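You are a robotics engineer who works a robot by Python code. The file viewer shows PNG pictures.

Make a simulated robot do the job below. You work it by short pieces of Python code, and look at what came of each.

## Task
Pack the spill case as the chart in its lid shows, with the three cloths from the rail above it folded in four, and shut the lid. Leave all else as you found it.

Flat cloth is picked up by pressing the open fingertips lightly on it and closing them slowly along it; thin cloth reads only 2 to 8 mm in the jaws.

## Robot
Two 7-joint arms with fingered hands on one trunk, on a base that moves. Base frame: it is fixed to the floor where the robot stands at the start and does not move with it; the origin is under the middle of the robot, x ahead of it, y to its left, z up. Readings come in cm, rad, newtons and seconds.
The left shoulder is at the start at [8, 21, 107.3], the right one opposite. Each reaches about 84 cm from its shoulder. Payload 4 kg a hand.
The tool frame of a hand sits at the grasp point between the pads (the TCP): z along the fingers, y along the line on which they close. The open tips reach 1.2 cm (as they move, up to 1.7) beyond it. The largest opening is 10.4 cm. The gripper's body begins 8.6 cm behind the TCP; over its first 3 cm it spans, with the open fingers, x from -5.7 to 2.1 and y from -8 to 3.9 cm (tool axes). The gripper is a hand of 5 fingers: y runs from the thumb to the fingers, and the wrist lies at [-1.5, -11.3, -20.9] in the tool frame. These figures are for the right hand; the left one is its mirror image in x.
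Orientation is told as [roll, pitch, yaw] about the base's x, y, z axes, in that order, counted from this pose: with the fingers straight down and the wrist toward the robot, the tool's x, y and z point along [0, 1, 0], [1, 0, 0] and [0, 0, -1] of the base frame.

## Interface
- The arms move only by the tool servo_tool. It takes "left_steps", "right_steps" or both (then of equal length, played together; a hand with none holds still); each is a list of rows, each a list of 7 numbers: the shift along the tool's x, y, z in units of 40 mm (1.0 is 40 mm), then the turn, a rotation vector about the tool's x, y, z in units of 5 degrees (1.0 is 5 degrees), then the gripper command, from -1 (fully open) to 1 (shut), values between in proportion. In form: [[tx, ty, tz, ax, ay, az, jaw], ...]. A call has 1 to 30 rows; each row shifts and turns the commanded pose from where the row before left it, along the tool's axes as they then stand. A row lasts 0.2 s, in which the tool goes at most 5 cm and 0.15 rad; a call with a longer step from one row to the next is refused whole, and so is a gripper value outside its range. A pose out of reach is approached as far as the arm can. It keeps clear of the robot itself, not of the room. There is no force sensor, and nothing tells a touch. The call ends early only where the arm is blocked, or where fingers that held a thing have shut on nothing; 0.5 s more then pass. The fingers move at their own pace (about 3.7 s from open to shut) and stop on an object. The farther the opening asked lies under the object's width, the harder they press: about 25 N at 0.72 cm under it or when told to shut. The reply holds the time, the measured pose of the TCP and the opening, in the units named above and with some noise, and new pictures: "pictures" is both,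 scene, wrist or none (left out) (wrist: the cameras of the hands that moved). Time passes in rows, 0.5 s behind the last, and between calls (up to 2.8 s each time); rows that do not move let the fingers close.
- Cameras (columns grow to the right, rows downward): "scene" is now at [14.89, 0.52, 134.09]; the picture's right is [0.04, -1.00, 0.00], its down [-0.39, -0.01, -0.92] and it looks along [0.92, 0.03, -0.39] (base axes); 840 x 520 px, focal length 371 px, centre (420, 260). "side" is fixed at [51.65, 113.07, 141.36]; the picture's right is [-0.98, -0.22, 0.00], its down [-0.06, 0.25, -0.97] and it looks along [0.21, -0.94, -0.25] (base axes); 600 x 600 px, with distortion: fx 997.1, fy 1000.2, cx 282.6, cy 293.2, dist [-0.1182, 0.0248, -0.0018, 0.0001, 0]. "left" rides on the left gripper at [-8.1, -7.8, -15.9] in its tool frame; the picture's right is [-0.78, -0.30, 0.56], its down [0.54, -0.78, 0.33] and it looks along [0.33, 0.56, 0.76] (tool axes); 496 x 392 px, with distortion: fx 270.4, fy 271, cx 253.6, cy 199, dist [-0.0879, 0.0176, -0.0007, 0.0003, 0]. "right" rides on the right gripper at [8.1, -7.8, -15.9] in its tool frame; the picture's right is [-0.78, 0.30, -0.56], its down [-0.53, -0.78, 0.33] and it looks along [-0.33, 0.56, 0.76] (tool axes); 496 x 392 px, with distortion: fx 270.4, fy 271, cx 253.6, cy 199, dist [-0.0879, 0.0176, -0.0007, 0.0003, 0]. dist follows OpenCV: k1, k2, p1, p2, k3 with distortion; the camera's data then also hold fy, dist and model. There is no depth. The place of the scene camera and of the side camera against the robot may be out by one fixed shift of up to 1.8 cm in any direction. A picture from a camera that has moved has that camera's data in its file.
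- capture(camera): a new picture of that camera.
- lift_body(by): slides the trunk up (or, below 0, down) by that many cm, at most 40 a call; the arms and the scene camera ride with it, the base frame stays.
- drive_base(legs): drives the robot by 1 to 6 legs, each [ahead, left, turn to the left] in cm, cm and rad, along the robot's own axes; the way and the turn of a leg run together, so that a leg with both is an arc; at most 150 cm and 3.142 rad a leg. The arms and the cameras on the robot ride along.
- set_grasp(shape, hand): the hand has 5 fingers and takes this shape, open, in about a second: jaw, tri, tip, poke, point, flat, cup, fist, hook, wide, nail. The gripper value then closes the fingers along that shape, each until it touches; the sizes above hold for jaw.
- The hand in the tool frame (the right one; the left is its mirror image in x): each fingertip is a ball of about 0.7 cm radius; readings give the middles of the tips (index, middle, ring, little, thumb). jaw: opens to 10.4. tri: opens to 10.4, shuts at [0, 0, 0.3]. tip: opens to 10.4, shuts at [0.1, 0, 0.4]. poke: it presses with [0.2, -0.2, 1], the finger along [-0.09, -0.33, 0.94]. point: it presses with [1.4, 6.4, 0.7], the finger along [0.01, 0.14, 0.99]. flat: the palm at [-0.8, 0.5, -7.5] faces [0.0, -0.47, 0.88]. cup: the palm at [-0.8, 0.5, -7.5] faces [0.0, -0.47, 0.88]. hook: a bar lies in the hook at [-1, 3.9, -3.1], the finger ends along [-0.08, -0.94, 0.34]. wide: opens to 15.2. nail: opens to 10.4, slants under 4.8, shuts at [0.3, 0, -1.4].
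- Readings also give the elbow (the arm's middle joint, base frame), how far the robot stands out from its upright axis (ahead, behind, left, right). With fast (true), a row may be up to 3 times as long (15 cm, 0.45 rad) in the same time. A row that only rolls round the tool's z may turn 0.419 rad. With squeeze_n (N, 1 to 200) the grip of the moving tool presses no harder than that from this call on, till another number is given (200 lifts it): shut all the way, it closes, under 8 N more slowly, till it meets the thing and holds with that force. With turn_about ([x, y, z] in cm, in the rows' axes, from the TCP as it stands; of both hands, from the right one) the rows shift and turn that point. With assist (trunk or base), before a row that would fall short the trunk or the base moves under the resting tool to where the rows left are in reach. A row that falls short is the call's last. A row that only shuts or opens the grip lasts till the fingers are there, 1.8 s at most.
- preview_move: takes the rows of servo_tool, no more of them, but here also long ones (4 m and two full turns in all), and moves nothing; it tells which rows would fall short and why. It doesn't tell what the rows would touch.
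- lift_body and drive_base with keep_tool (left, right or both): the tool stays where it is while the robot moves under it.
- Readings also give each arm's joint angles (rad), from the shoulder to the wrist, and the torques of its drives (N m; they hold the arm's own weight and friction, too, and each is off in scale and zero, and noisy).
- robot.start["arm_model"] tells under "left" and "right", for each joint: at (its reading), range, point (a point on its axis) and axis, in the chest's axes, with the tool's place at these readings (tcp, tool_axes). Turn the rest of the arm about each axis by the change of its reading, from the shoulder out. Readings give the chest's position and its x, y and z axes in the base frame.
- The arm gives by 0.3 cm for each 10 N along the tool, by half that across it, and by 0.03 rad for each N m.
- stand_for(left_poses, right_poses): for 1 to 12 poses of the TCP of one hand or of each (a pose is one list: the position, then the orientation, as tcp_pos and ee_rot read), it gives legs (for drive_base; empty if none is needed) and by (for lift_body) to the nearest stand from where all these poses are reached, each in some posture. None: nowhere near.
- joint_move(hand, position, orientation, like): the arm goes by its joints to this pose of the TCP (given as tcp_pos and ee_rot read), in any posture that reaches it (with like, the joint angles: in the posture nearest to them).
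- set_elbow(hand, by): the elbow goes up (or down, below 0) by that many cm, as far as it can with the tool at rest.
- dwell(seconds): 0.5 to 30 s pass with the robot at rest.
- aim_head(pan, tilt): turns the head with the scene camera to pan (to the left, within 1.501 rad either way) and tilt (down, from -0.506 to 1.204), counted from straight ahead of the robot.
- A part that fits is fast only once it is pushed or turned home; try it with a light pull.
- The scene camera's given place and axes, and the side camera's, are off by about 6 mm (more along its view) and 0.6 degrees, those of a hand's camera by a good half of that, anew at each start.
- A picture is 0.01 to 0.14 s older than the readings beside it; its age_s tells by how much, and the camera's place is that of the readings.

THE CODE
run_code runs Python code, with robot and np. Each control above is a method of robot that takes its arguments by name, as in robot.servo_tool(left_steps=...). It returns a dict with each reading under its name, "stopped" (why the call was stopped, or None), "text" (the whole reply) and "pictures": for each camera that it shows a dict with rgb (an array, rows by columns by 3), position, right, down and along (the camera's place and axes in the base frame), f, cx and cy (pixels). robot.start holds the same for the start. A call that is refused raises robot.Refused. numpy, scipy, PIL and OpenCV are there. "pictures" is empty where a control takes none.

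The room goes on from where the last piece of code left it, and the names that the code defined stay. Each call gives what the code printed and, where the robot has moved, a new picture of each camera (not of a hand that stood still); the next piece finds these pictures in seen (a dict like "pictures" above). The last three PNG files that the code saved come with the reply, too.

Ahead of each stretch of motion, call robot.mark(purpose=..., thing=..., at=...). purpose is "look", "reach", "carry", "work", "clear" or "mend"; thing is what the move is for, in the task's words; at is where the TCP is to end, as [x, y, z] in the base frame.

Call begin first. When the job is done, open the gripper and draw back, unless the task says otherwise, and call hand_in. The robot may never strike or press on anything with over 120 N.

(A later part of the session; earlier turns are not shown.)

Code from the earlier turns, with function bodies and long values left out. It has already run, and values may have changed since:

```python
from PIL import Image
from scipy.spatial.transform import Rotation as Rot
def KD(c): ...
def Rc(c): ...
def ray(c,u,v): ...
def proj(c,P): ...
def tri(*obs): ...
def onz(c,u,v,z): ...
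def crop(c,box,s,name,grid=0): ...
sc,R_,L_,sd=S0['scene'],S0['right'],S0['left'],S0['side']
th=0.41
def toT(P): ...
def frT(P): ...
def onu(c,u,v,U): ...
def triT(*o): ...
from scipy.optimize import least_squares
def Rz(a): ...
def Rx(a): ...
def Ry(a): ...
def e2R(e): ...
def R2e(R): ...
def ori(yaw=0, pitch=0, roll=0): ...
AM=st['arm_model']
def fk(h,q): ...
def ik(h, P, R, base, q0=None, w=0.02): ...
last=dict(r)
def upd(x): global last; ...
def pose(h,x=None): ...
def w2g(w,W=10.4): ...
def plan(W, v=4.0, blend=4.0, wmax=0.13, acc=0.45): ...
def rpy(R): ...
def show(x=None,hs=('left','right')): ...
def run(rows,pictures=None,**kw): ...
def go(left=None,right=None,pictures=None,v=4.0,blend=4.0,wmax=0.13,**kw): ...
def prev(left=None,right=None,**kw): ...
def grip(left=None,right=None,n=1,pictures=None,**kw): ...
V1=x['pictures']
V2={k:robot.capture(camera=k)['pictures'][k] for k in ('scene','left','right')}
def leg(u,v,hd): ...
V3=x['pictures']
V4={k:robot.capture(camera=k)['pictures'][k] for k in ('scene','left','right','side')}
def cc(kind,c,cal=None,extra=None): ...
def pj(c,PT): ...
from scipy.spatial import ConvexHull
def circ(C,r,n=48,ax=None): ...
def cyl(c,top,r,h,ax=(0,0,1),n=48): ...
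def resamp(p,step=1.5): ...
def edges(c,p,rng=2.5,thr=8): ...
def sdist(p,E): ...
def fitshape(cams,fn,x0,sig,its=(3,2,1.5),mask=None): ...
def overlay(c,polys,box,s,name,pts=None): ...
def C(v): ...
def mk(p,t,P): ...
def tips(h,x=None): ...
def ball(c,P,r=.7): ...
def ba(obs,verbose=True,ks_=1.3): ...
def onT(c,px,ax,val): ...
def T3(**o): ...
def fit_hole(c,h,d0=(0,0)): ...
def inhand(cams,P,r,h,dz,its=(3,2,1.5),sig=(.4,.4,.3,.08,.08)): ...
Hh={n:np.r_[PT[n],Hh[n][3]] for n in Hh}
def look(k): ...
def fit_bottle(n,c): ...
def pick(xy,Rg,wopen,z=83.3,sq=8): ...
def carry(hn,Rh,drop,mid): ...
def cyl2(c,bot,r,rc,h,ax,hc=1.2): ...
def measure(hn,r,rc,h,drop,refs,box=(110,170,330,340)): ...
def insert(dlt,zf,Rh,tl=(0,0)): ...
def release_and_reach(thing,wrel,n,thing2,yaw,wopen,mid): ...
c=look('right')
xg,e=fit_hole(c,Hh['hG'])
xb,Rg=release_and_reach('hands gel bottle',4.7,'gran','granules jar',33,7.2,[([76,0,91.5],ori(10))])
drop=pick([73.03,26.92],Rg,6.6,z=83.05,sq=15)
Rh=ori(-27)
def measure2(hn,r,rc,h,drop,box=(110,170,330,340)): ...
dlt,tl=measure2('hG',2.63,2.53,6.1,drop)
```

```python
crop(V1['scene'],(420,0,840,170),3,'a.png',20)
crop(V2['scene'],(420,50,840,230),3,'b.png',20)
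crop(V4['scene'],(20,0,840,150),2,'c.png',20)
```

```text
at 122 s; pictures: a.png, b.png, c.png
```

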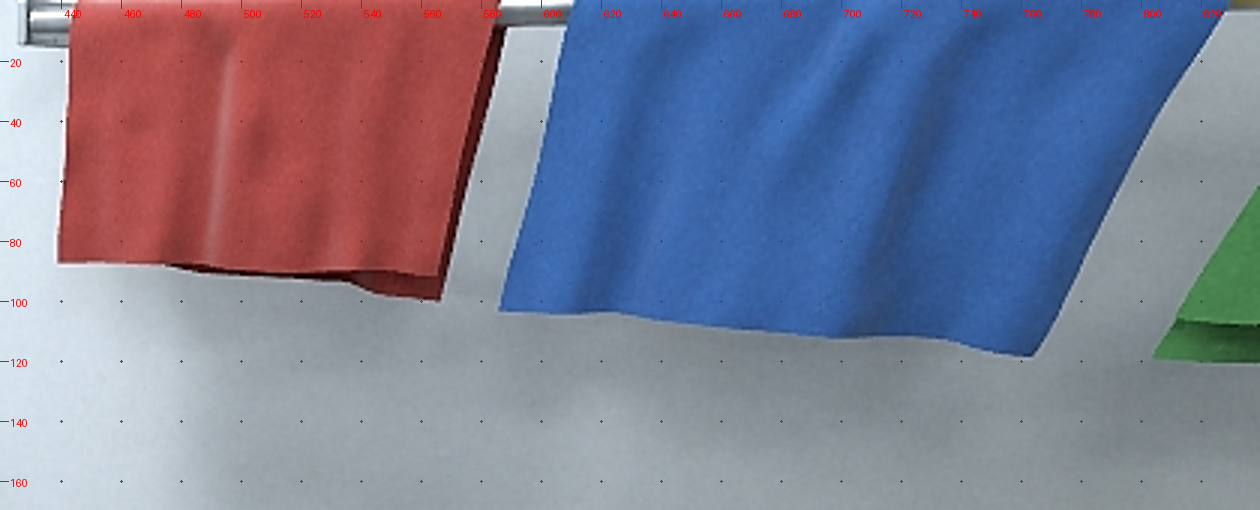

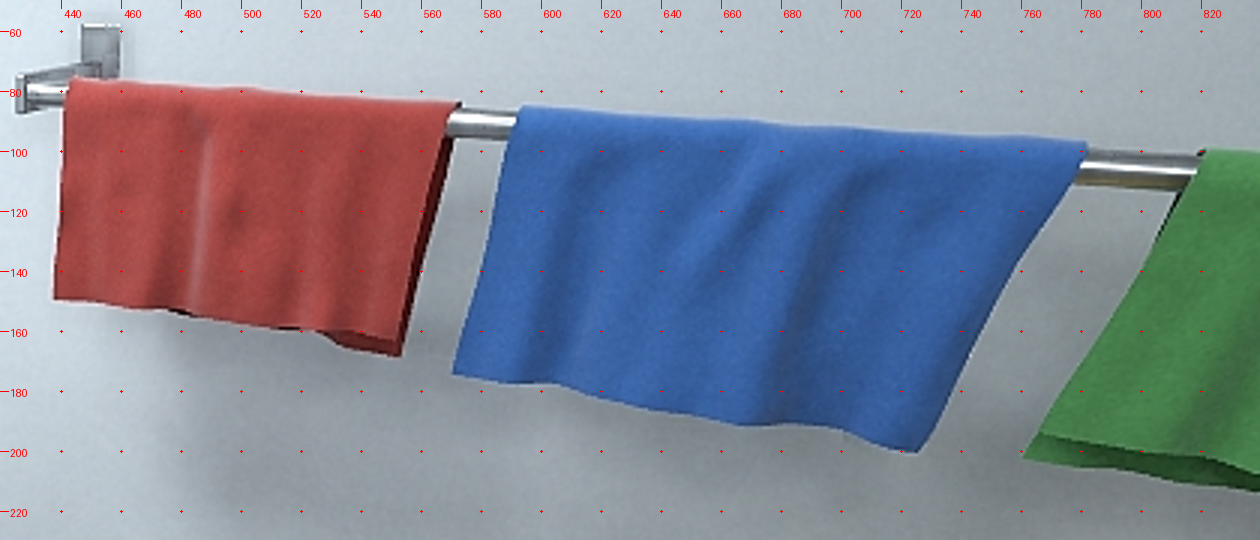

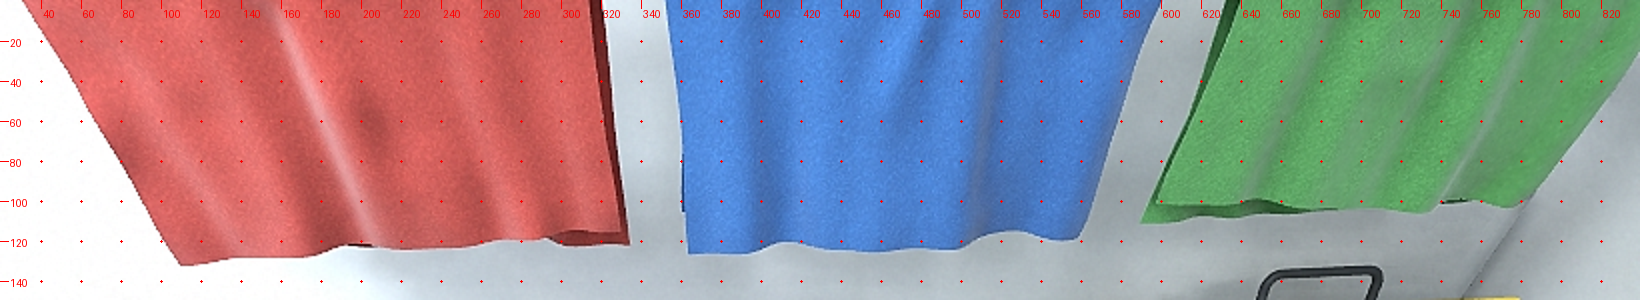

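```python
print('red F BL',T3(V1s=(438.7,87),V2s=(437.5,149.3),V4s=(109.5,132),S0d=(71.5,591)))
print('red F BR',T3(V1s=(565.3,91.3),V2s=(551.7,162.5),V4s=(329,115)))
print('red B BR',T3(V1s=(566.3,99.5),V2s=(553.3,168.3),V4s=(334,121.5)))
print('blue F BL',T3(V1s=(585.7,103),V2s=(570.3,174.3),V4s=(363.5,126),S0l=(39,194)))
print('blue F BR',T3(V1s=(764,118),V2s=(725.3,200.3),V4s=(559,118.5),S0l=(130,51),S0s=(298,176)))
print('blue B BL on u=96',onT(C('V4s'),(360.5,105),0,96).round(1),onT(C('V4s'),(360.5,105),0,94.5).round(1))
print('blue B BR',T3(S0s=(298.5,165),S0l=(118,38)))
print('green F BL',T3(V1s=(812,106),V2s=(767,193.5),V4s=(597.5,100.5),S0s=(321,162)))
print('green B BL',T3(V1s=(803.7,118.7),V2s=(760.3,202.3),V4s=(590,110.5),S0s=(322.5,171.5),S0l=(146,22)))
print('green F BR',T3(V4s=(780,102.5),S0s=(443,161)))
print('red top L',T3(V2s=(443,76),S0d=(12,149)))
print('blue top L',T3(V2s=(593.7,84.5),S0d=(38,95.5)))
print('green top L',T3(V2s=(820.5,99),S0d=(56,75.5),S0s=(317.5,82.5)))
print('green top R',T3(S0d=(62,65),S0s=(448,84.5)))
for n,v,px in [('red top R','V2s',(572,83.5)),('blue top R','V2s',(782,97)),('rail top','V2s',(582,86.3)),('rail bot','V2s',(580,95.3)),('rail top','V2s',(800,100.3)),('rail bot','V2s',(797,112)),('rail top','S0s',(305,84.2)),('rail bot','S0s',(305,93.7))]: print(n,onT(C(v),px,0,94.5).round(2))
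Image.fromarray(V3['scene']['rgb']).save('a.png')
crop(sd,(0,240,120,600),3,'b.png',20)
crop(V2['left'],(0,0,120,160),6,'c.png',20)
```

```text
red F BL (array([ 93.44,  48.89, 120.74]), [0.19, 0.23, 0.32, 0.26])
red F BR (array([ 94.43,  21.2 , 121.47]), [0.19, 0.12, 0.31])
red B BR (array([ 96.04,  20.97, 119.78]), [0.13, 0.13, 0.26])
blue F BL (array([ 93.56,  16.87, 119.94]), [0.21, 0.19, 0.24, 0.17])
blue F BR (array([ 93.16,  -9.99, 119.88]), [0.35, 0.21, 0.17, 0.18, 0.42])
blue B BL on u=96 [ 96.   17.3 121.9] [ 94.5  17.2 122.5]
blue B BR (array([ 97.32, -10.42, 121.39]), [0.21, 0.21])
green F BL (array([ 93.39, -14.95, 122.1 ]), [0.35, 0.31, 0.17, 0.51])
green B BL (array([ 94.82, -15.11, 120.03]), [0.33, 0.23, 0.19, 0.38, 0.1])
green F BR (array([ 92.73, -41.64, 121.09]), [0.07, 0.07])
red top L (array([ 94.44,  48.13, 137.13]), [0.07, 0.07])
blue top L (array([ 94.86,  16.17, 137.06]), [0.02, 0.02])
green top L (array([ 94.4 , -15.74, 136.97]), [0.27, 0.07, 0.26])
green top R (array([ 94.35, -43.19, 137.05]), [0.09, 0.09])
red top R [ 94.5   20.05 137.04]
blue top R [ 94.5  -11.54 136.83]
rail top [ 94.5   18.13 136.65]
rail bot [ 94.5   18.15 135.07]
rail top [ 94.5  -13.82 136.52]
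rail bot [ 94.5  -14.14 134.86]
rail top [ 94.5  -13.13 136.67]
rail bot [ 94.5  -12.93 135.01]
at 122 s; pictures: a.png, b.png, c.png
```

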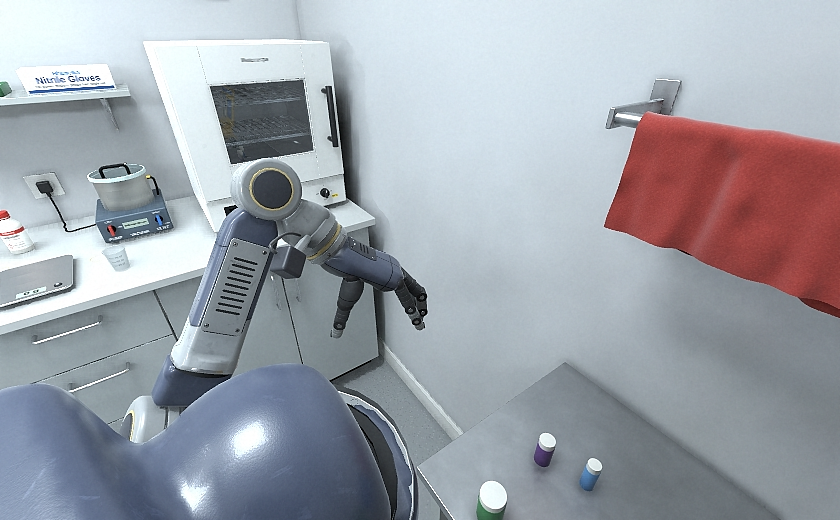

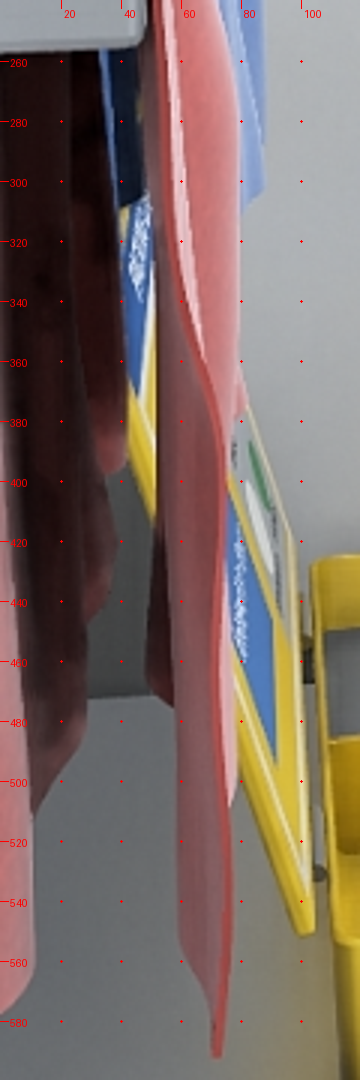

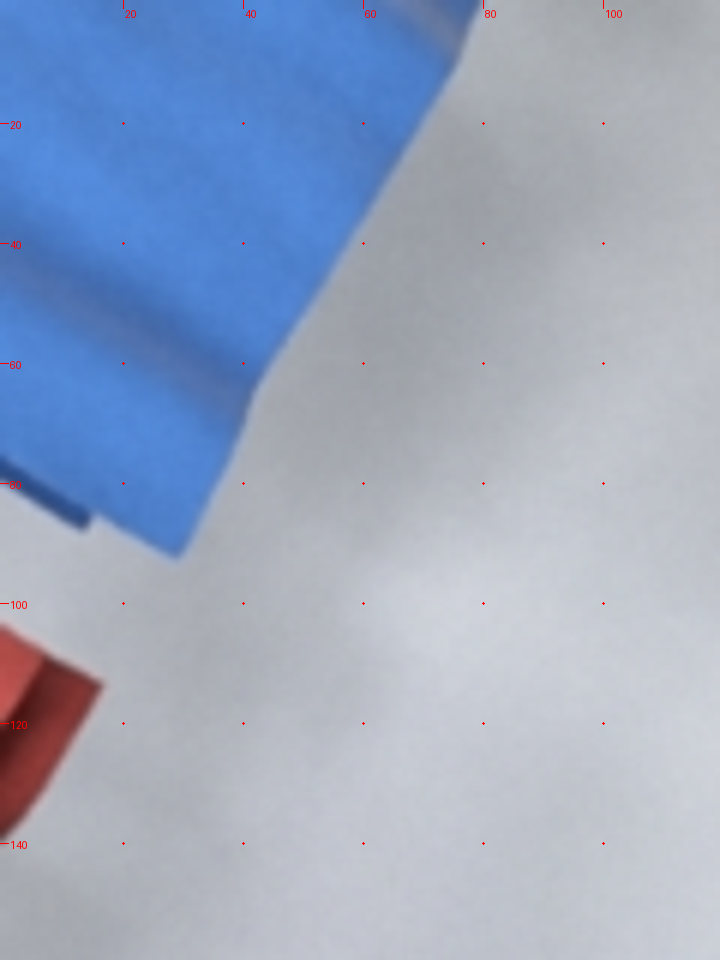

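```python
RAIL=np.array([94.5,0,135.85])
def ik2(h,P,R,base,sw=50,q0=None):
    # sw: elbow swivel in degrees, 0 = straight down, 90 = outward
    Rb=Rz(th+base[2]);cb=frT([base[0],base[1],base[3]]);p=Rb.T@(frT(P)-cb);Rt=Rb.T@R;rg=np.array(AM[h]['range']);sg=1 if h=='left' else -1
    def swv(pts):
        a=pts[5]-pts[1];a/=np.linalg.norm(a);e=pts[3]-pts[1];dn=np.array([0,0,-1.]);dn-=a*(dn@a);dn/=np.linalg.norm(dn);o=np.cross(dn,a)*-sg
        return np.degrees(np.arctan2(e@o,e@dn))
    best=None
    for qq in ([q0] if q0 is not None else [np.array([0.5,1.0,-0.8,1.3,0.6,-1.2,0.6]),np.array([0.3,1.2,-0.8,1.0,1.5,-1.2,-0.6]),np.array([0.3,1.2,-0.8,1.0,-0.5,-1.2,1.0])]):
        def f(q):
            a,b,pts=fk(h,q); return np.r_[a-p,20*Rot.from_matrix(b.T@Rt).as_rotvec(),0.01*(swv(pts)-sw)]
        s=least_squares(f,np.clip(qq,rg[:,0]+.05,rg[:,1]-.05),bounds=(rg[:,0]+.02,rg[:,1]-.02))
        if best is None or s.cost<best.cost-1e-6:best=s
    s=best;a,b,pts=fk(h,s.x)
    return s.x,np.linalg.norm(s.fun[:6]),toT(pts@Rb.T+cb),swv(pts)
def chk(lst,base,sw=50):
    for n,h,P,R in lst:
        q,e,pts,s_=ik2(h,P,R,base,sw);print(f'  {n:8s}{h[0]} err {e:.2f}',q.round(2),'elb',pts[3].round(0),'sw',round(s_),'reach',np.linalg.norm(pts[5]-pts[1]).round(1))
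for cz in (142,150):
    print('red',cz)
    chk([('grasp','left',[94.5,45.8,136],ori(0,8,-10)),('grasp','right',[94.5,22.4,136],ori(0,-15,10)),('off','left',[78,45.8,148],ori(0,10,-10)),('off','right',[78,22.4,148],ori(0,10,10))],(33,14,0,cz))
for cz in (128,):
    print('table',cz)
    chk([('lay0','left',[72,13.7,96],ori(0,0,-10)),('lay0','right',[72,-9.7,96],ori(0,0,10)),('lay1','left',[90,13.7,80],ori(0,-15,-10)),('lay1','right',[90,-9.7,80],ori(0,-15,10)),
     ('p2','left',[75,2,79],ori(-90)),('p2','right',[87,2,79],ori(90)),('up','left',[73,2,97],ori(-90)),('up','right',[85,2,97],ori(90)),('case','left',[73,-33,82],ori(-90)),('case','right',[85,-33,82],ori(90))],(36,-6,0,cz))
```

```text
red 142
  grasp   l err 0.00 [ 0.88  1.41 -0.84  1.33  1.13 -1.42  0.29] elb [ 58.  59. 136.] sw 50 reach 44.7
  grasp   r err 0.00 [-0.25  1.68 -0.83  0.57  0.82 -1.65  0.75] elb [ 70.  -1. 144.] sw 50 reach 56.4
  off     l err 0.00 [ 1.23  1.64 -0.62  1.7   1.52 -1.7   0.51] elb [ 50.  64. 142.] sw 50 reach 36.7
  off     r err 0.01 [-0.08  1.83 -0.93  1.51  0.9  -1.99  1.3 ] elb [ 70.  -6. 149.] sw 72 reach 41.0
red 150
  grasp   l err 0.00 [ 0.94  1.23 -0.94  1.41  1.04 -1.29  0.27] elb [ 56.  58. 139.] sw 50 reach 43.1
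  grasp   r err 0.00 [-0.19  1.49 -0.86  0.73  0.79 -1.57  0.81] elb [ 70.  -3. 146.] sw 50 reach 54.6
  off     l err 0.00 [ 1.29  1.41 -0.74  1.89  1.4  -1.61  0.49] elb [ 47.  64. 144.] sw 50 reach 32.0
  off     r err 0.01 [-0.08  1.57 -0.96  1.69  0.71 -1.99  1.34] elb [ 71.  -6. 149.] sw 65 reach 36.9
table 128
  lay0    l err 0.00 [-1.36 -0.77  1.14  2.3   0.49 -1.21  0.65] elb [ 38.  36. 107.] sw 50 reach 21.0
  lay0    r err 0.00 [ 0.77  0.76 -1.83  2.19  0.16 -1.56  1.38] elb [ 58. -43. 107.] sw 50 reach 24.0
  lay1    l err 0.00 [ 0.77  0.73 -1.32  1.15  0.72 -1.01  0.42] elb [ 57.  30. 105.] sw 50 reach 48.1
  lay1    r err 0.00 [ 0.31  0.76 -1.26  1.07  0.57 -1.02  0.84] elb [ 62. -35. 106.] sw 50 reach 49.5
  p2      l err 0.00 [ 0.96  0.62 -1.65  1.4   1.24 -1.09 -1.2 ] elb [ 52.  31. 104.] sw 50 reach 43.3
  p2      r err 0.00 [-0.06  0.86 -1.06  0.63  1.41 -0.95 -1.24] elb [ 66. -28. 108.] sw 50 reach 55.8
  up      l err 0.00 [ 0.94  0.83 -1.42  1.87  1.33 -1.42 -0.78] elb [ 55.  34. 108.] sw 50 reach 32.5
  up      r err 0.00 [ 0.14  1.01 -1.08  1.19  1.3  -1.26 -0.76] elb [ 68. -32. 111.] sw 50 reach 47.5
  case    l err 0.00 [-0.48  0.87 -1.09  0.77  1.11 -0.78 -0.57] elb [ 64.   6. 108.] sw 50 reach 54.1
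  case    r err 0.00 [ 0.84  0.83 -1.15  0.88  1.41 -1.44 -1.72] elb [ 57. -44. 107.] sw 50 reach 52.6
at 122 s; pictures: none, as the robot has not moved
```

```python
P,R=pose('right');mk('clear','granules jar',[72,-30,100])
x=grip(right=5.6);P,R=pose('right')
x=go(right=[(P+[0,0,5],None,5.6),([73,-28,100],ori(-12),4.6)],v=[2,4]);show()
mk('reach','red cloth',[94.5,22.4,136])
x=upd(robot.lift_body(by=29));show()
basenow=lambda:(*toT([*last['robot x, y, heading'][:2],0])[:2],last['robot x, y, heading'][2]-th,last['chest position'][2])
Pt=np.array([84,20,144]);Rt=ori(0,-8,10)
q1,e,pts,s_=ik2('right',Pt,Rt,basenow(),55);print(q1.round(2),e,s_)
def world(h,q,base=None):
    base=base or basenow();Rb=Rz(th+base[2]);cb=frT([base[0],base[1],base[3]]);a,b,pts=fk(h,q);return toT(Rb@a+cb),Rb@b,toT(pts@Rb.T+cb)
q0=np.array(last['right_joint angles'])
for t in np.linspace(0,1,9):
    a,b,pts=world('right',q0+(q1-q0)*t);print(a.round(0),rpy(b),pts[3].round(0))
```

```text
left T [ 59.67  60.3  110.04] ypr [-24.6  -0.1   0. ] w 10.37 q [1.838, 1.133, -0.689, 1.819, 1.686, -1.958, -0.534] elb [ 32.  60. 107.]
right T [ 72.94 -27.97  99.94] ypr [-11.9  -0.1   0.2] w 4.58 q [-0.201, 1.428, 1.494, 2.005, -0.822, -1.684, -1.497] elb [ 70.   1. 117.]
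base [33.1 14. ] 0.01 chest z 121.26 t 125.9
left T [ 59.71  60.34 135.25] ypr [-24.6  -0.1   0. ] w 10.37 q [1.838, 1.131, -0.689, 1.819, 1.686, -1.958, -0.536] elb [ 32.  60. 132.]
right T [ 73.01 -27.97 125.09] ypr [-11.9  -0.2   0.2] w 4.58 q [-0.201, 1.435, 1.503, 2.005, -0.827, -1.676, -1.506] elb [ 70.   1. 142.]
base [33.1 14. ] 0.01 chest z 146.53 t 129.5
[-0.03  1.59 -0.84  1.3   0.89 -1.93  1.1 ] 2.617268183050603e-12 54.99999999930912
[ 73. -28. 125.] [-11.5   0.1   0.4] [ 70.   1. 142.]
[ 81. -29. 137.] [-14.7  18.3   1.3] [ 70.   0. 142.]
[ 87. -25. 149.] [-12.4  32.6   5. ] [ 70.  -0. 143.]
[ 90. -17. 159.] [-5.7 40.8  8.3] [ 70.  -1. 143.]
[ 90.  -6. 164.] [ 3.6 41.7 10.1] [ 70.  -3. 143.]
[ 89.   5. 164.] [11.3 35.3 11.6] [ 71.  -4. 143.]
[ 88.  13. 159.] [14.  23.1 13.4] [ 71.  -5. 144.]
[ 86.  18. 152.] [10.7  7.5 13.7] [ 71.  -6. 145.]
[ 84.  20. 144.] [-0. -8. 10.] [ 71.  -7. 146.]
at 130 s; pictures: scene, right, left, side
```

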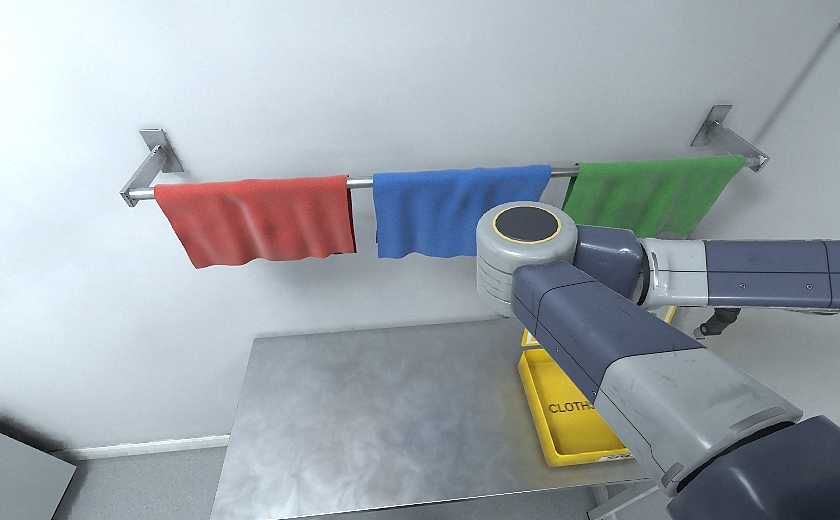

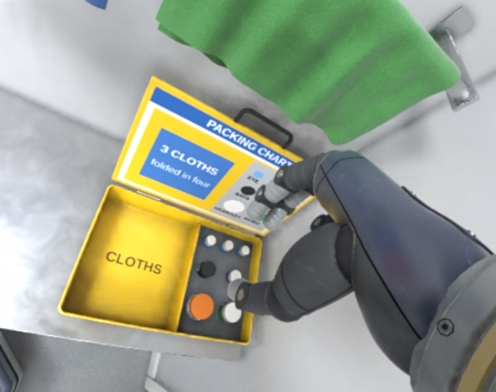

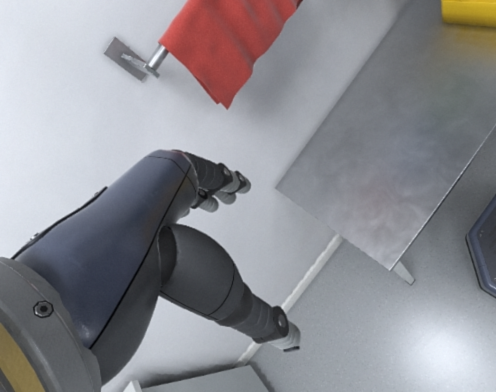

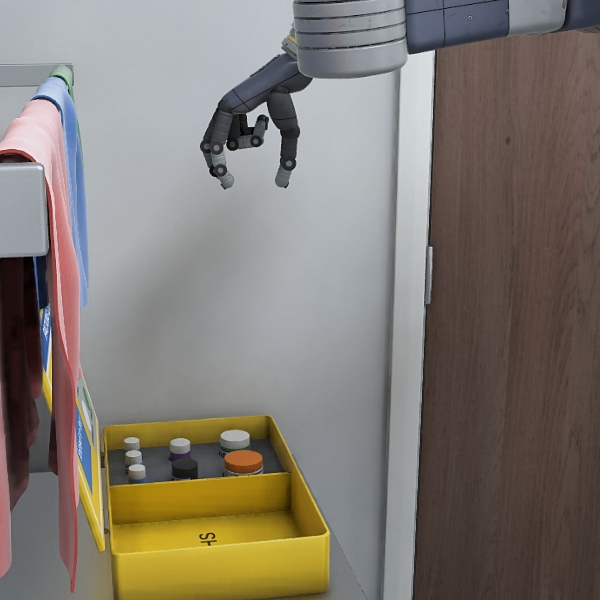

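```python
Pt=np.array([91,22.4,144]);Rt=ori(0,-10,10)
q1,e,pts,s_=ik2('right',Pt,Rt,basenow(),55);print(q1.round(2),e,s_)
ok=True
for t in np.linspace(0,1,11):
    a,b,pts=world('right',q0+(q1-q0)*t);d=np.hypot(a[0]-94.5,max(0,a[2]-135.85));print(a.round(0),rpy(b),round(d,1));ok&=d>8 and a[0]<99
if ok:
    try:
        x=upd(robot.joint_move(hand='right',position=[float(a) for a in frT(Pt)],orientation=[float(a) for a in R2e(Rt)],like=[float(a) for a in q1]));show()
        x=upd(robot.set_grasp(shape='tri',hand='left'));print(x['left_fingertips'])
    except robot.Refused as ex: print('refused',ex)
```

```text
[-0.15  1.68 -0.87  0.88  0.87 -1.75  0.91] 1.0295802919426507e-12 54.999999999976076
[ 73. -28. 125.] [-11.5   0.1   0.4] 21.7
[ 81. -29. 135.] [-11.2  14.8  -0.8] 13.3
[ 88. -26. 145.] [-7.4 27.  -0.3] 11.5
[ 92. -20. 154.] [-0.8 35.3  0.5] 18.3
[ 94. -11. 160.] [ 7.4 39.   1. ] 24.4
[ 95.  -2. 163.] [15.  37.8  2.2] 27.4
[ 94.   7. 163.] [19.9 32.2  4.4] 27.1
[ 93.  14. 160.] [21.1 23.3  7.5] 24.2
[ 92.  19. 155.] [18.4 12.3 10.1] 19.6
[ 91.  22. 150.] [11.5  0.6 11.3] 14.2
[ 91.  22. 144.] [ -0. -10.  10.] 8.9
left T [ 59.68  60.37 135.3 ] ypr [-24.6  -0.1   0. ] w 10.37 q [1.838, 1.134, -0.686, 1.82, 1.691, -1.96, -0.531] elb [ 32.  60. 132.]
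right T [ 90.98  22.39 143.99] ypr [ -0. -10.  10.] w 4.58 q [-0.129, 1.682, -0.888, 0.918, 0.895, -1.763, 0.929] elb [ 71.  -4. 148.]
base [33.1 14. ] 0.01 chest z 146.43 t 135.2
[[-0.88, 5.78, 0.3], [0.93, 5.93, 0.44], [2.51, -0.79, -5.29], [3.64, -0.85, -5.47], [-0.01, -5.92, 0.23]]
at 136 s; pictures: scene, right, side
```

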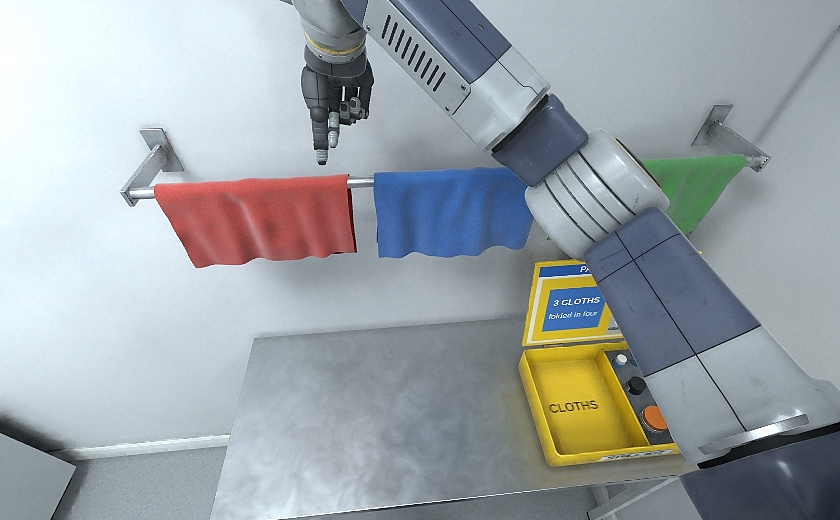

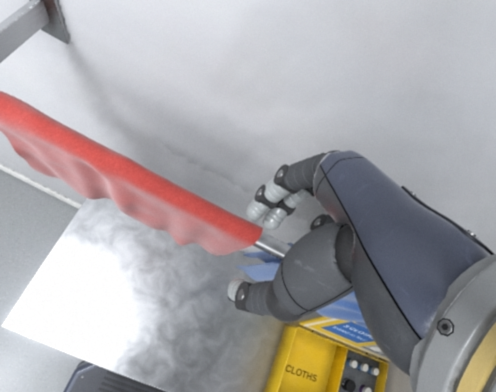

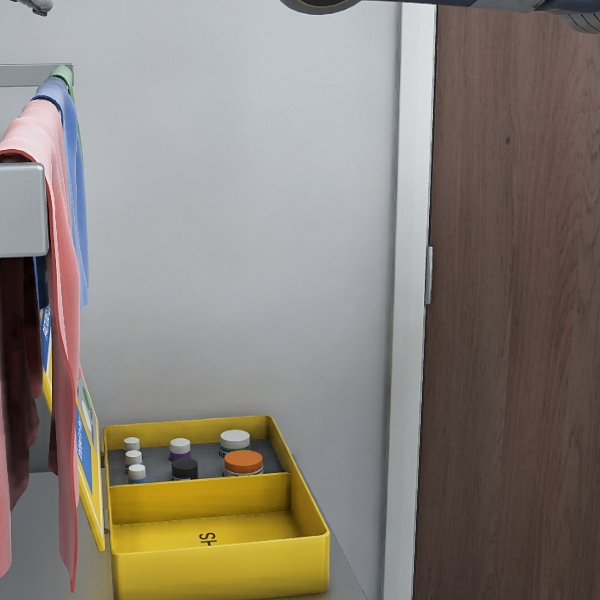

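```python
def railpose(v,pitch,roll,back=0.):
    R=ori(0,pitch,roll);z=toT(R[:,2]);return np.array([RAIL[0],v,RAIL[2]])-z*(0.05+back),R
mk('reach','red cloth',[94.5,45.7,136])
PL,RL=railpose(45.7,8,-10,4.5);PR,RR=railpose(22.5,-15,10,4.5)
x=go(left=[([82,49,145],ori(-5,8,-8),5.5),(PL+[-1,0,2],RL,4.4),(PL,RL,4.4)],right=[([92,22.4,144],None,4.4),(PR+[-.5,0,2],RR,4.4),(PR,RR,4.4)],v=[3.2,3,2]);show()
def railfit(cams,v0,v1,x0=(94.5,135.85,0.82)):
    def fn(c,x):
        p=pj(c,np.r_[circ([x[0],v0,x[1]],x[2],36,(1e-3,1,0)),circ([x[0],v1,x[1]],x[2],36,(1e-3,1,0))]);return p[ConvexHull(p).vertices]
    return fn
cr,cl,cs=look('right'),look('left'),look('scene')
fn=railfit(None,16,52)
overlay(cr,[fn(cr,[94.5,135.85,.82])]+[ball(cr,p) for p in tips('right')],(100,130,360,330),4,'a.png')
overlay(cl,[fn(cl,[94.5,135.85,.82])]+[ball(cl,p) for p in tips('left')],(136,130,396,330),4,'b.png')
```

```text
left T [ 93.81  46.29 140.32] ypr [-0.2  8.1 -9.9] w 4.22 q [0.958, 1.454, -0.932, 1.398, 1.216, -1.367, 0.337] elb [ 56.  61. 142.]
right T [ 95.67  21.71 140.17] ypr [  0.1 -15.1  10. ] w 4.35 q [-0.197, 1.682, -0.885, 0.604, 0.894, -1.644, 0.754] elb [ 71.  -2. 149.]
base [33.1 14. ] 0.01 chest z 146.47 t 140.2
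at 140 s; pictures: scene, right, left, side, a.png, b.png
```

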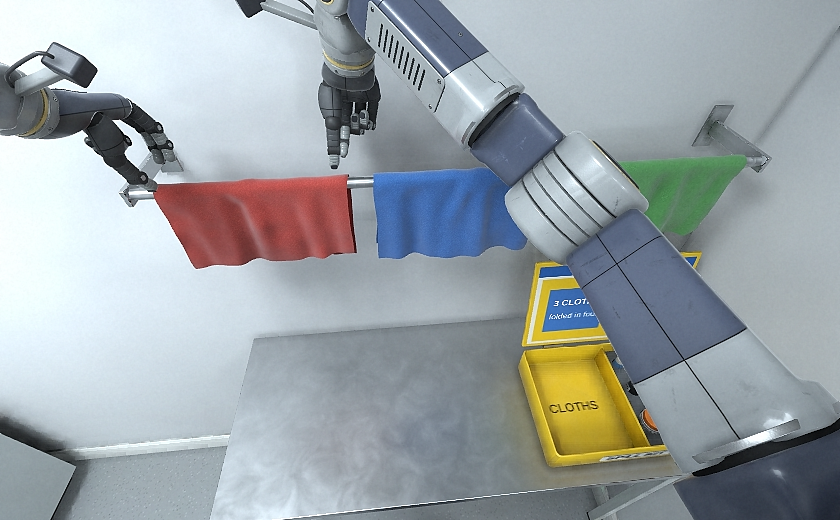

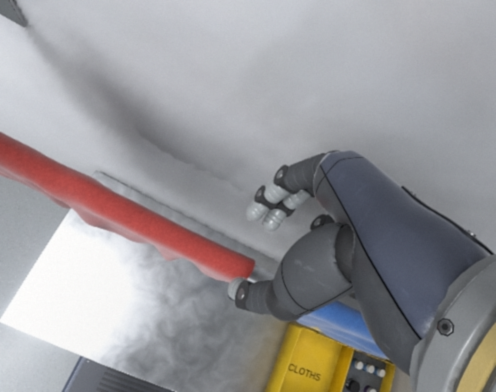

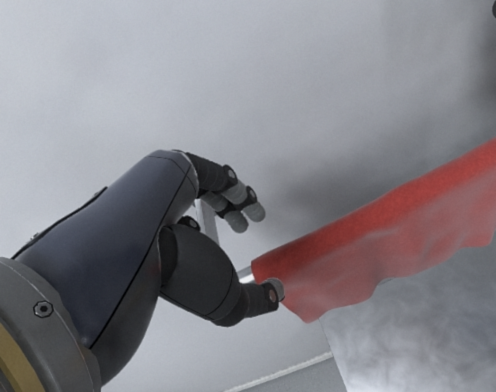

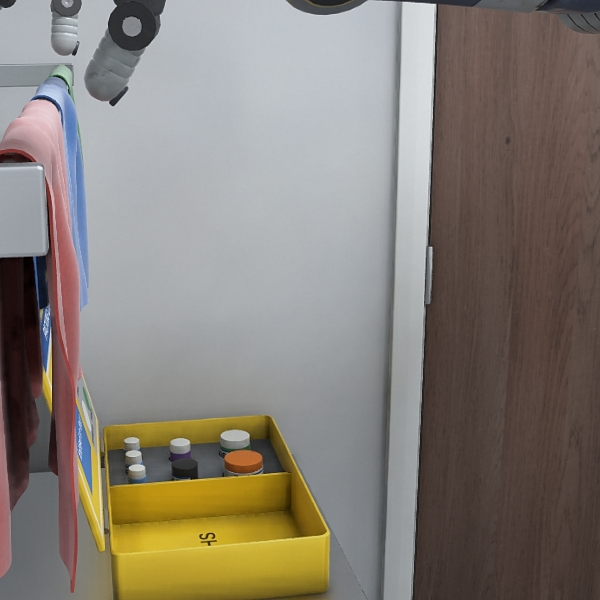

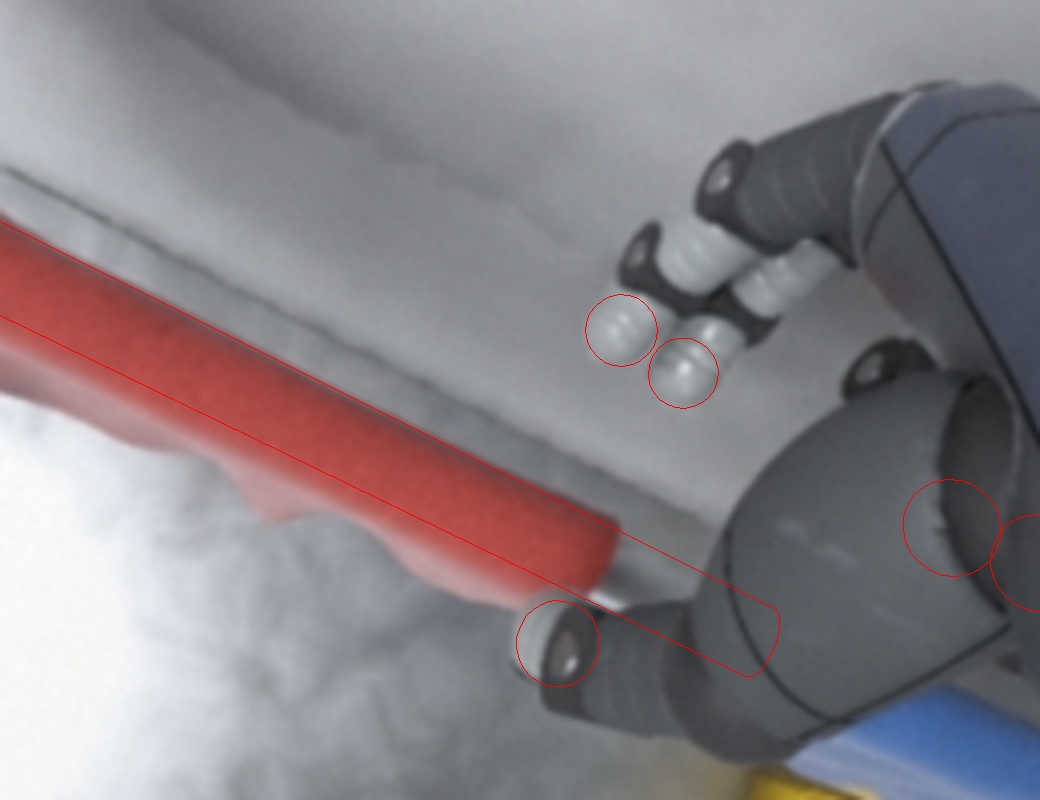

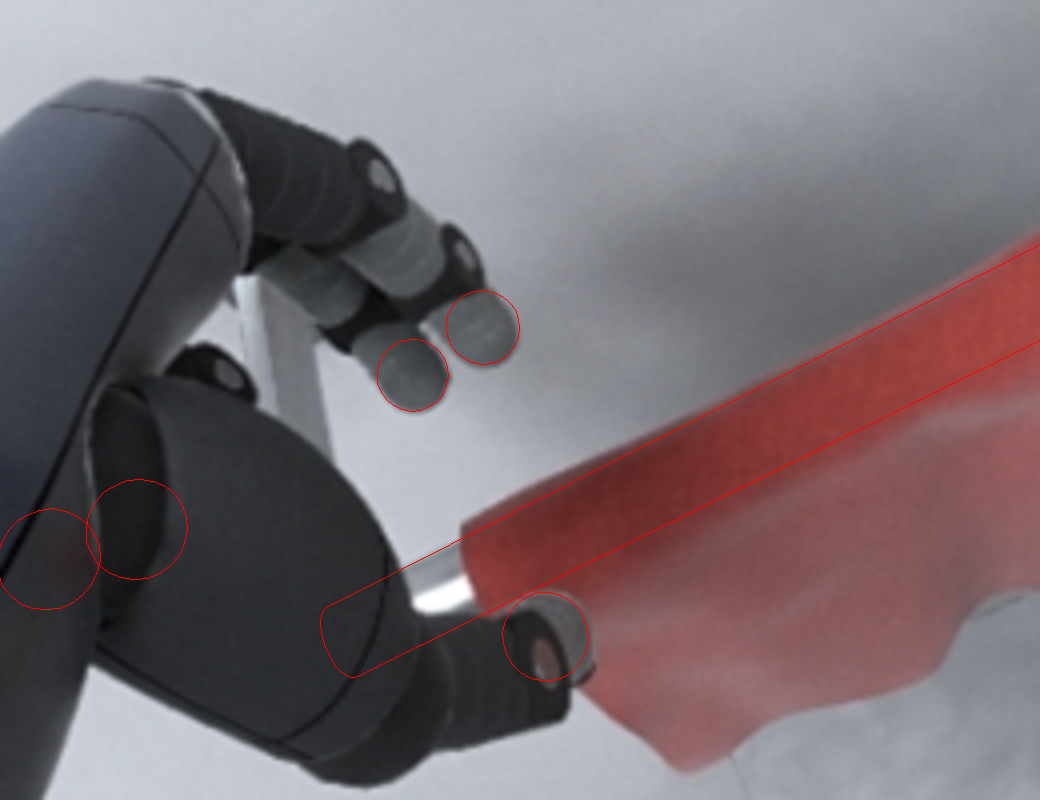

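```python
def tang(c,px):
    o,d=ray(c,*px);o=toT(o);d=toT(d);n=np.array([-d[2],d[0]]);n/=np.linalg.norm(n);return n,n@o[[0,2]],(o+d*(135.85-o[2])/d[2])[1] if abs(d[2])>.3 else (o+d*(94.4-o[0])/d[0])[1]
rows_=[]
def add(c,px,s,cloth): n,k,v=tang(c,px);rows_.append((n,k,s,cloth,v))
for px in ((100+100/4-.5,130+278/4-.5),(100+400/4-.5,130+430/4-.5),(100+600/4-.5,130+512/4-.5)): add(cr,px,1,1)
for px in ((136+480/4-.5,130+512/4-.5),(136+760/4-.5,130+370/4-.5),(136+1000/4-.5,130+250/4-.5)): add(cl,px,1,1)
add(cl,(136+430/4-.5,130+560/4-.5),1,0)
for v,px,s in [('V2s',(582,86.3),1),('V2s',(580,95.3),-1),('S0s',(305,84.2),1),('S0s',(305,93.7),-1)]: add(C(v),px,s,0)
crop(cs,(335,165,390,200),16,'a.png',5)
im=cs['rgb'].astype(float).mean(2);print(im[172:193,360].round())
for n,k,s,cl_,v in rows_: print(n.round(2),'v',round(v,1),'dist from (94.5,135.85):',round(k-n@[94.5,135.85],2),s,cl_)
d_=look('side');crop(d_,(0,60,140,280),5,'b.png',10)
```

```text
[174. 173. 171. 170. 190.  92.  83. 141. 255. 241. 255. 172. 130. 117.
 109. 113. 177. 174. 172. 172. 173.]
[0.99 0.13] v 32.1 dist from (94.5,135.85): 0.85 1 1
[0.99 0.12] v 25.3 dist from (94.5,135.85): 0.79 1 1
[0.99 0.14] v 20.6 dist from (94.5,135.85): 1.08 1 1
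[0.85 0.52] v 48.0 dist from (94.5,135.85): 1.23 1 1
[0.85 0.52] v 41.2 dist from (94.5,135.85): 1.26 1 1
[0.85 0.52] v 35.8 dist from (94.5,135.85): 1.21 1 1
[0.86 0.5 ] v 49.5 dist from (94.5,135.85): 0.78 1 0
[0.11 0.99] v 18.1 dist from (94.5,135.85): 0.8 1 0
[0.13 0.99] v 18.1 dist from (94.5,135.85): -0.78 -1 0
[-0.04  1.  ] v -13.1 dist from (94.5,135.85): 0.82 1 0
[-0.02  1.  ] v -12.9 dist from (94.5,135.85): -0.84 -1 0
at 140 s; pictures: a.png, b.png
```

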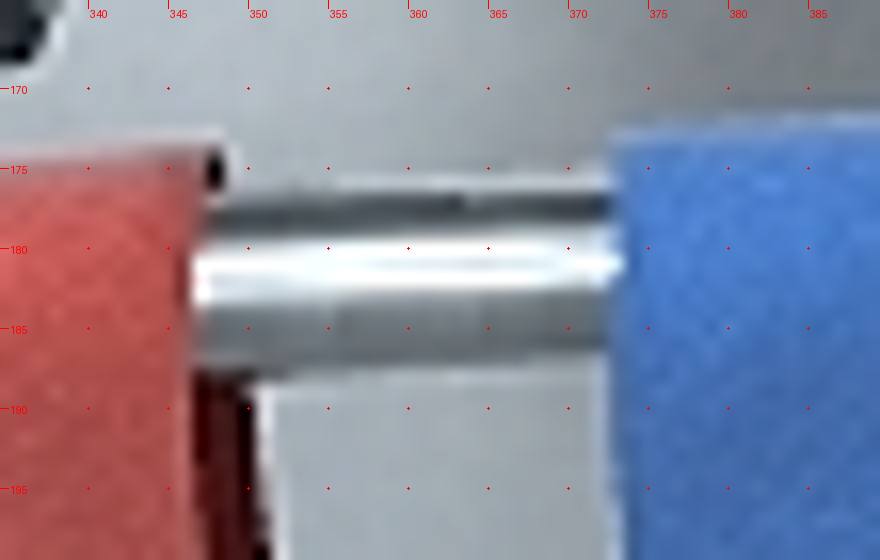

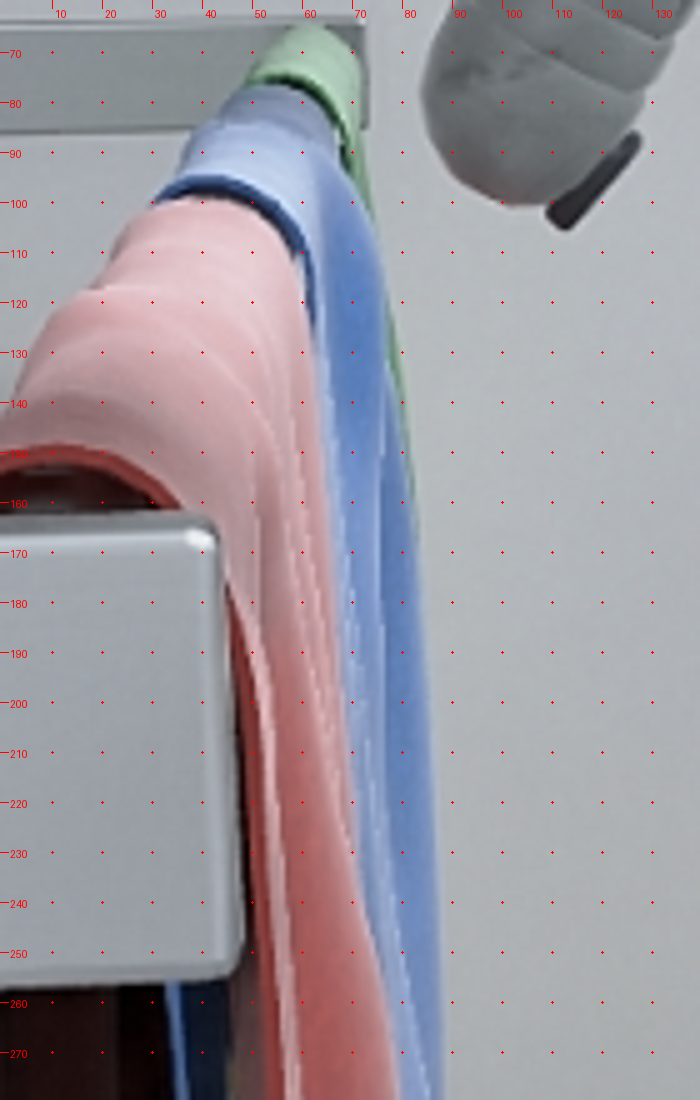

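```python
PL,RL=railpose(45.6,8,-10);PR,RR=railpose(22.6,-15,10);PR=PR+[-0.25,0,0]
x=go(left=[(PL,RL,4.2)],right=[(PR,RR,4.2)],v=1.4);show()
x=grip(left=0,right=0,squeeze_n=8);show();print(x['left_fingertips'],x['right_fingertips'])
def handcrops(box=(130,150,370,340),s=4):
    crop(look('right'),box,s,'a.png');crop(look('left'),(496-box[2],box[1],496-box[0],box[3]),s,'b.png')
handcrops()
```

```text
left T [ 94.48  45.62 135.9 ] ypr [-0.2  8.  -9.9] w 4.22 q [0.965, 1.363, -1.0, 1.429, 1.155, -1.286, 0.344] elb [ 56.  60. 139.]
right T [ 94.22  22.54 135.9 ] ypr [  0.  -15.1  10.1] w 4.19 q [-0.159, 1.56, -0.897, 0.773, 0.864, -1.634, 0.845] elb [ 71.  -3. 145.]
base [33.1 14. ] 0.01 chest z 146.54 t 141.4
left T [ 94.59  45.57 135.88] ypr [ -0.2   8.  -10. ] w 0.61 q [0.965, 1.363, -1.0, 1.431, 1.155, -1.288, 0.346] elb [ 56.  60. 139.]
right T [ 94.3   22.57 135.82] ypr [  0.1 -15.2  10.1] w 1.06 q [-0.159, 1.559, -0.897, 0.773, 0.866, -1.634, 0.845] elb [ 71.  -3. 145.]
base [33.1 14. ] 0.01 chest z 146.53 t 143.5
[[-0.87, 1.27, 0.47], [0.97, 1.04, 0.61], [2.55, -0.67, -6.04], [3.62, -0.8, -6.42], [-0.02, -1.69, 0.45]] [[0.86, 1.45, 0.46], [-0.91, 1.33, 0.38], [-2.45, -0.73, -6.0], [-3.66, -0.84, -6.61], [0.02, -1.58, 0.4]]
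at 144 s; pictures: scene, right, left, side, a.png, b.png
```

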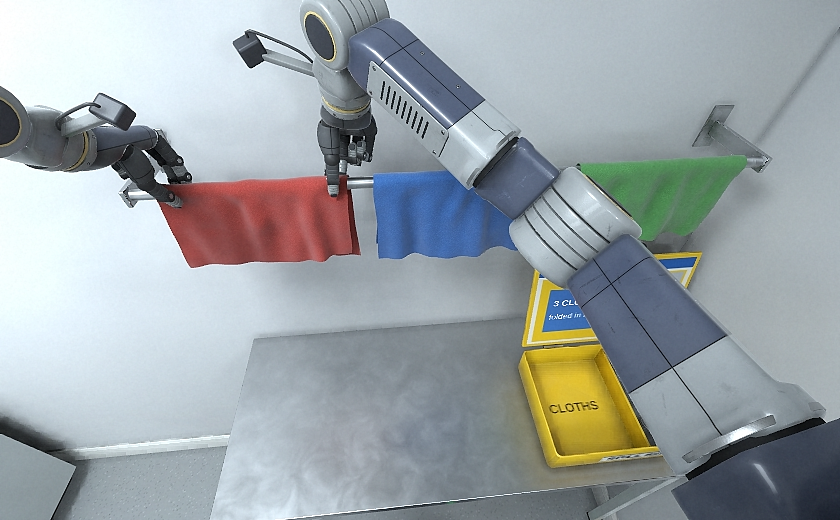

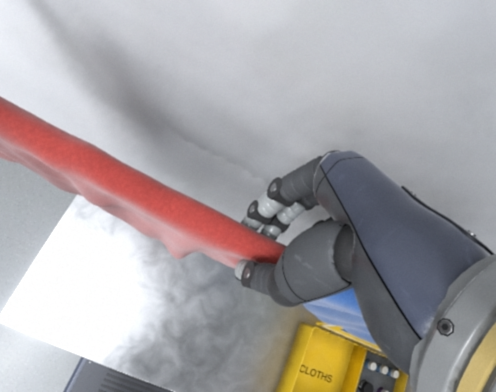

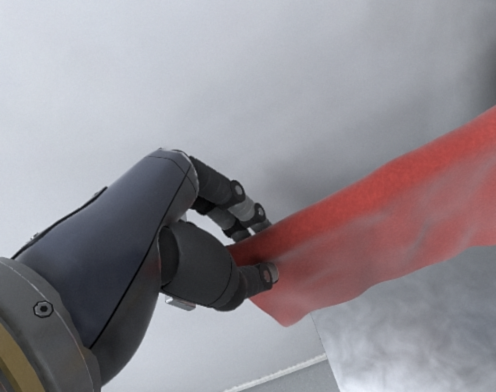

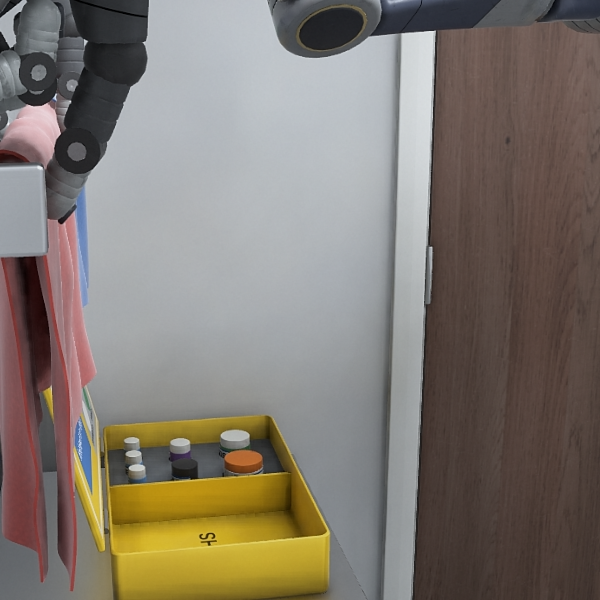

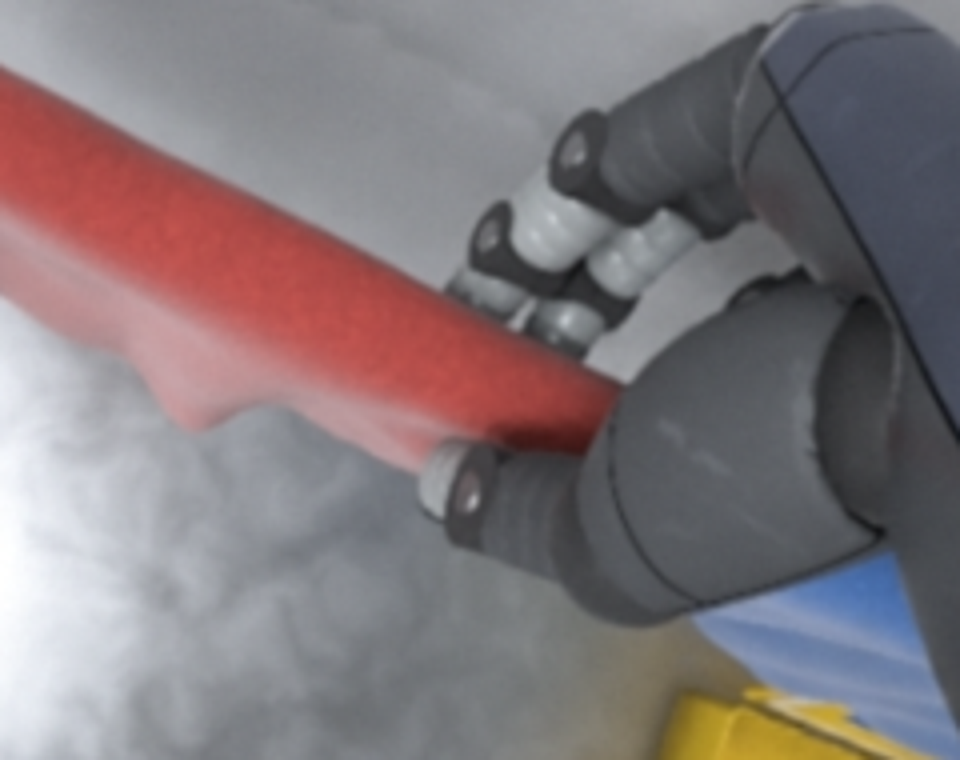

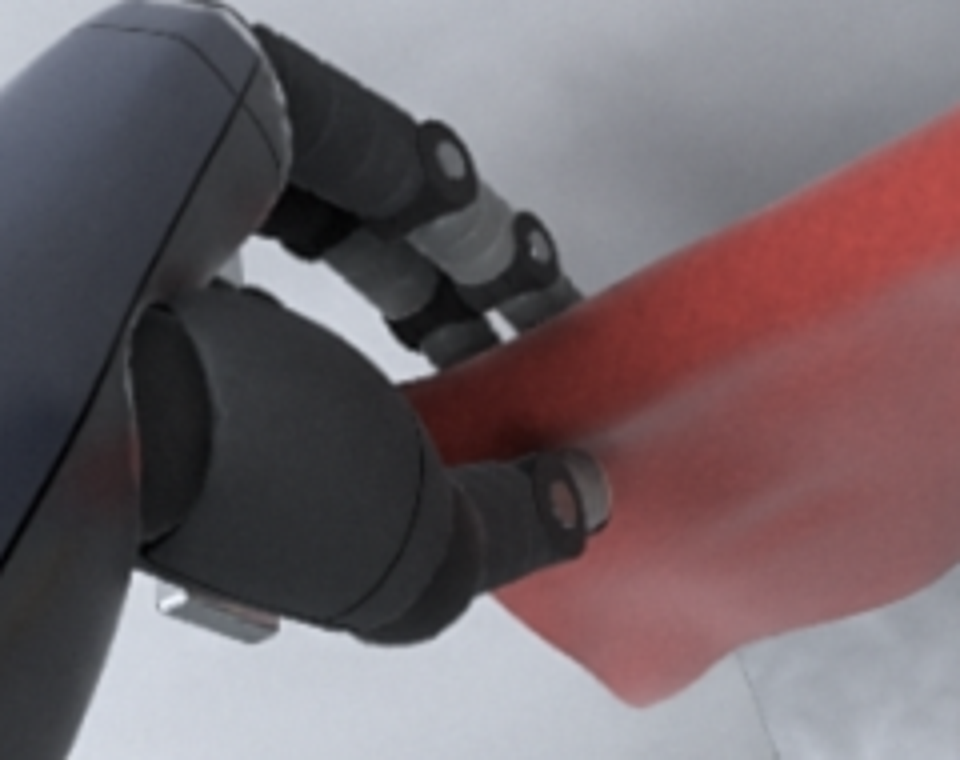

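```python
mk('work','red cloth',[94.5,45.7,139])
rows=[[0,0,-0.3/4,0,0,0,1]]*10
x=run({'left':rows,'right':rows});show();print(x['left_fingertips'],x['right_fingertips'])
handcrops()
```

```text
left T [ 94.08  46.13 138.75] ypr [-0.1  8.  -9.9] w 0.32 q [0.96, 1.419, -0.953, 1.408, 1.192, -1.34, 0.337] elb [ 56.  60. 141.]
right T [ 95.02  22.07 138.77] ypr [ -0.  -14.9   9.9] w 0.74 q [-0.183, 1.634, -0.876, 0.681, 0.869, -1.649, 0.792] elb [ 71.  -3. 147.]
base [33. 14.] 0.01 chest z 146.53 t 146.4
[[-0.89, 0.69, 0.35], [0.83, 0.5, 0.27], [2.45, -0.54, -6.64], [3.75, -0.51, -7.08], [-0.1, -0.68, 0.21]] [[0.78, 0.83, 0.26], [-0.91, 0.83, 0.27], [-2.54, -0.3, -6.62], [-3.69, -0.62, -7.09], [0.03, -0.72, 0.14]]
at 147 s; pictures: scene, right, left, side, a.png, b.png
```

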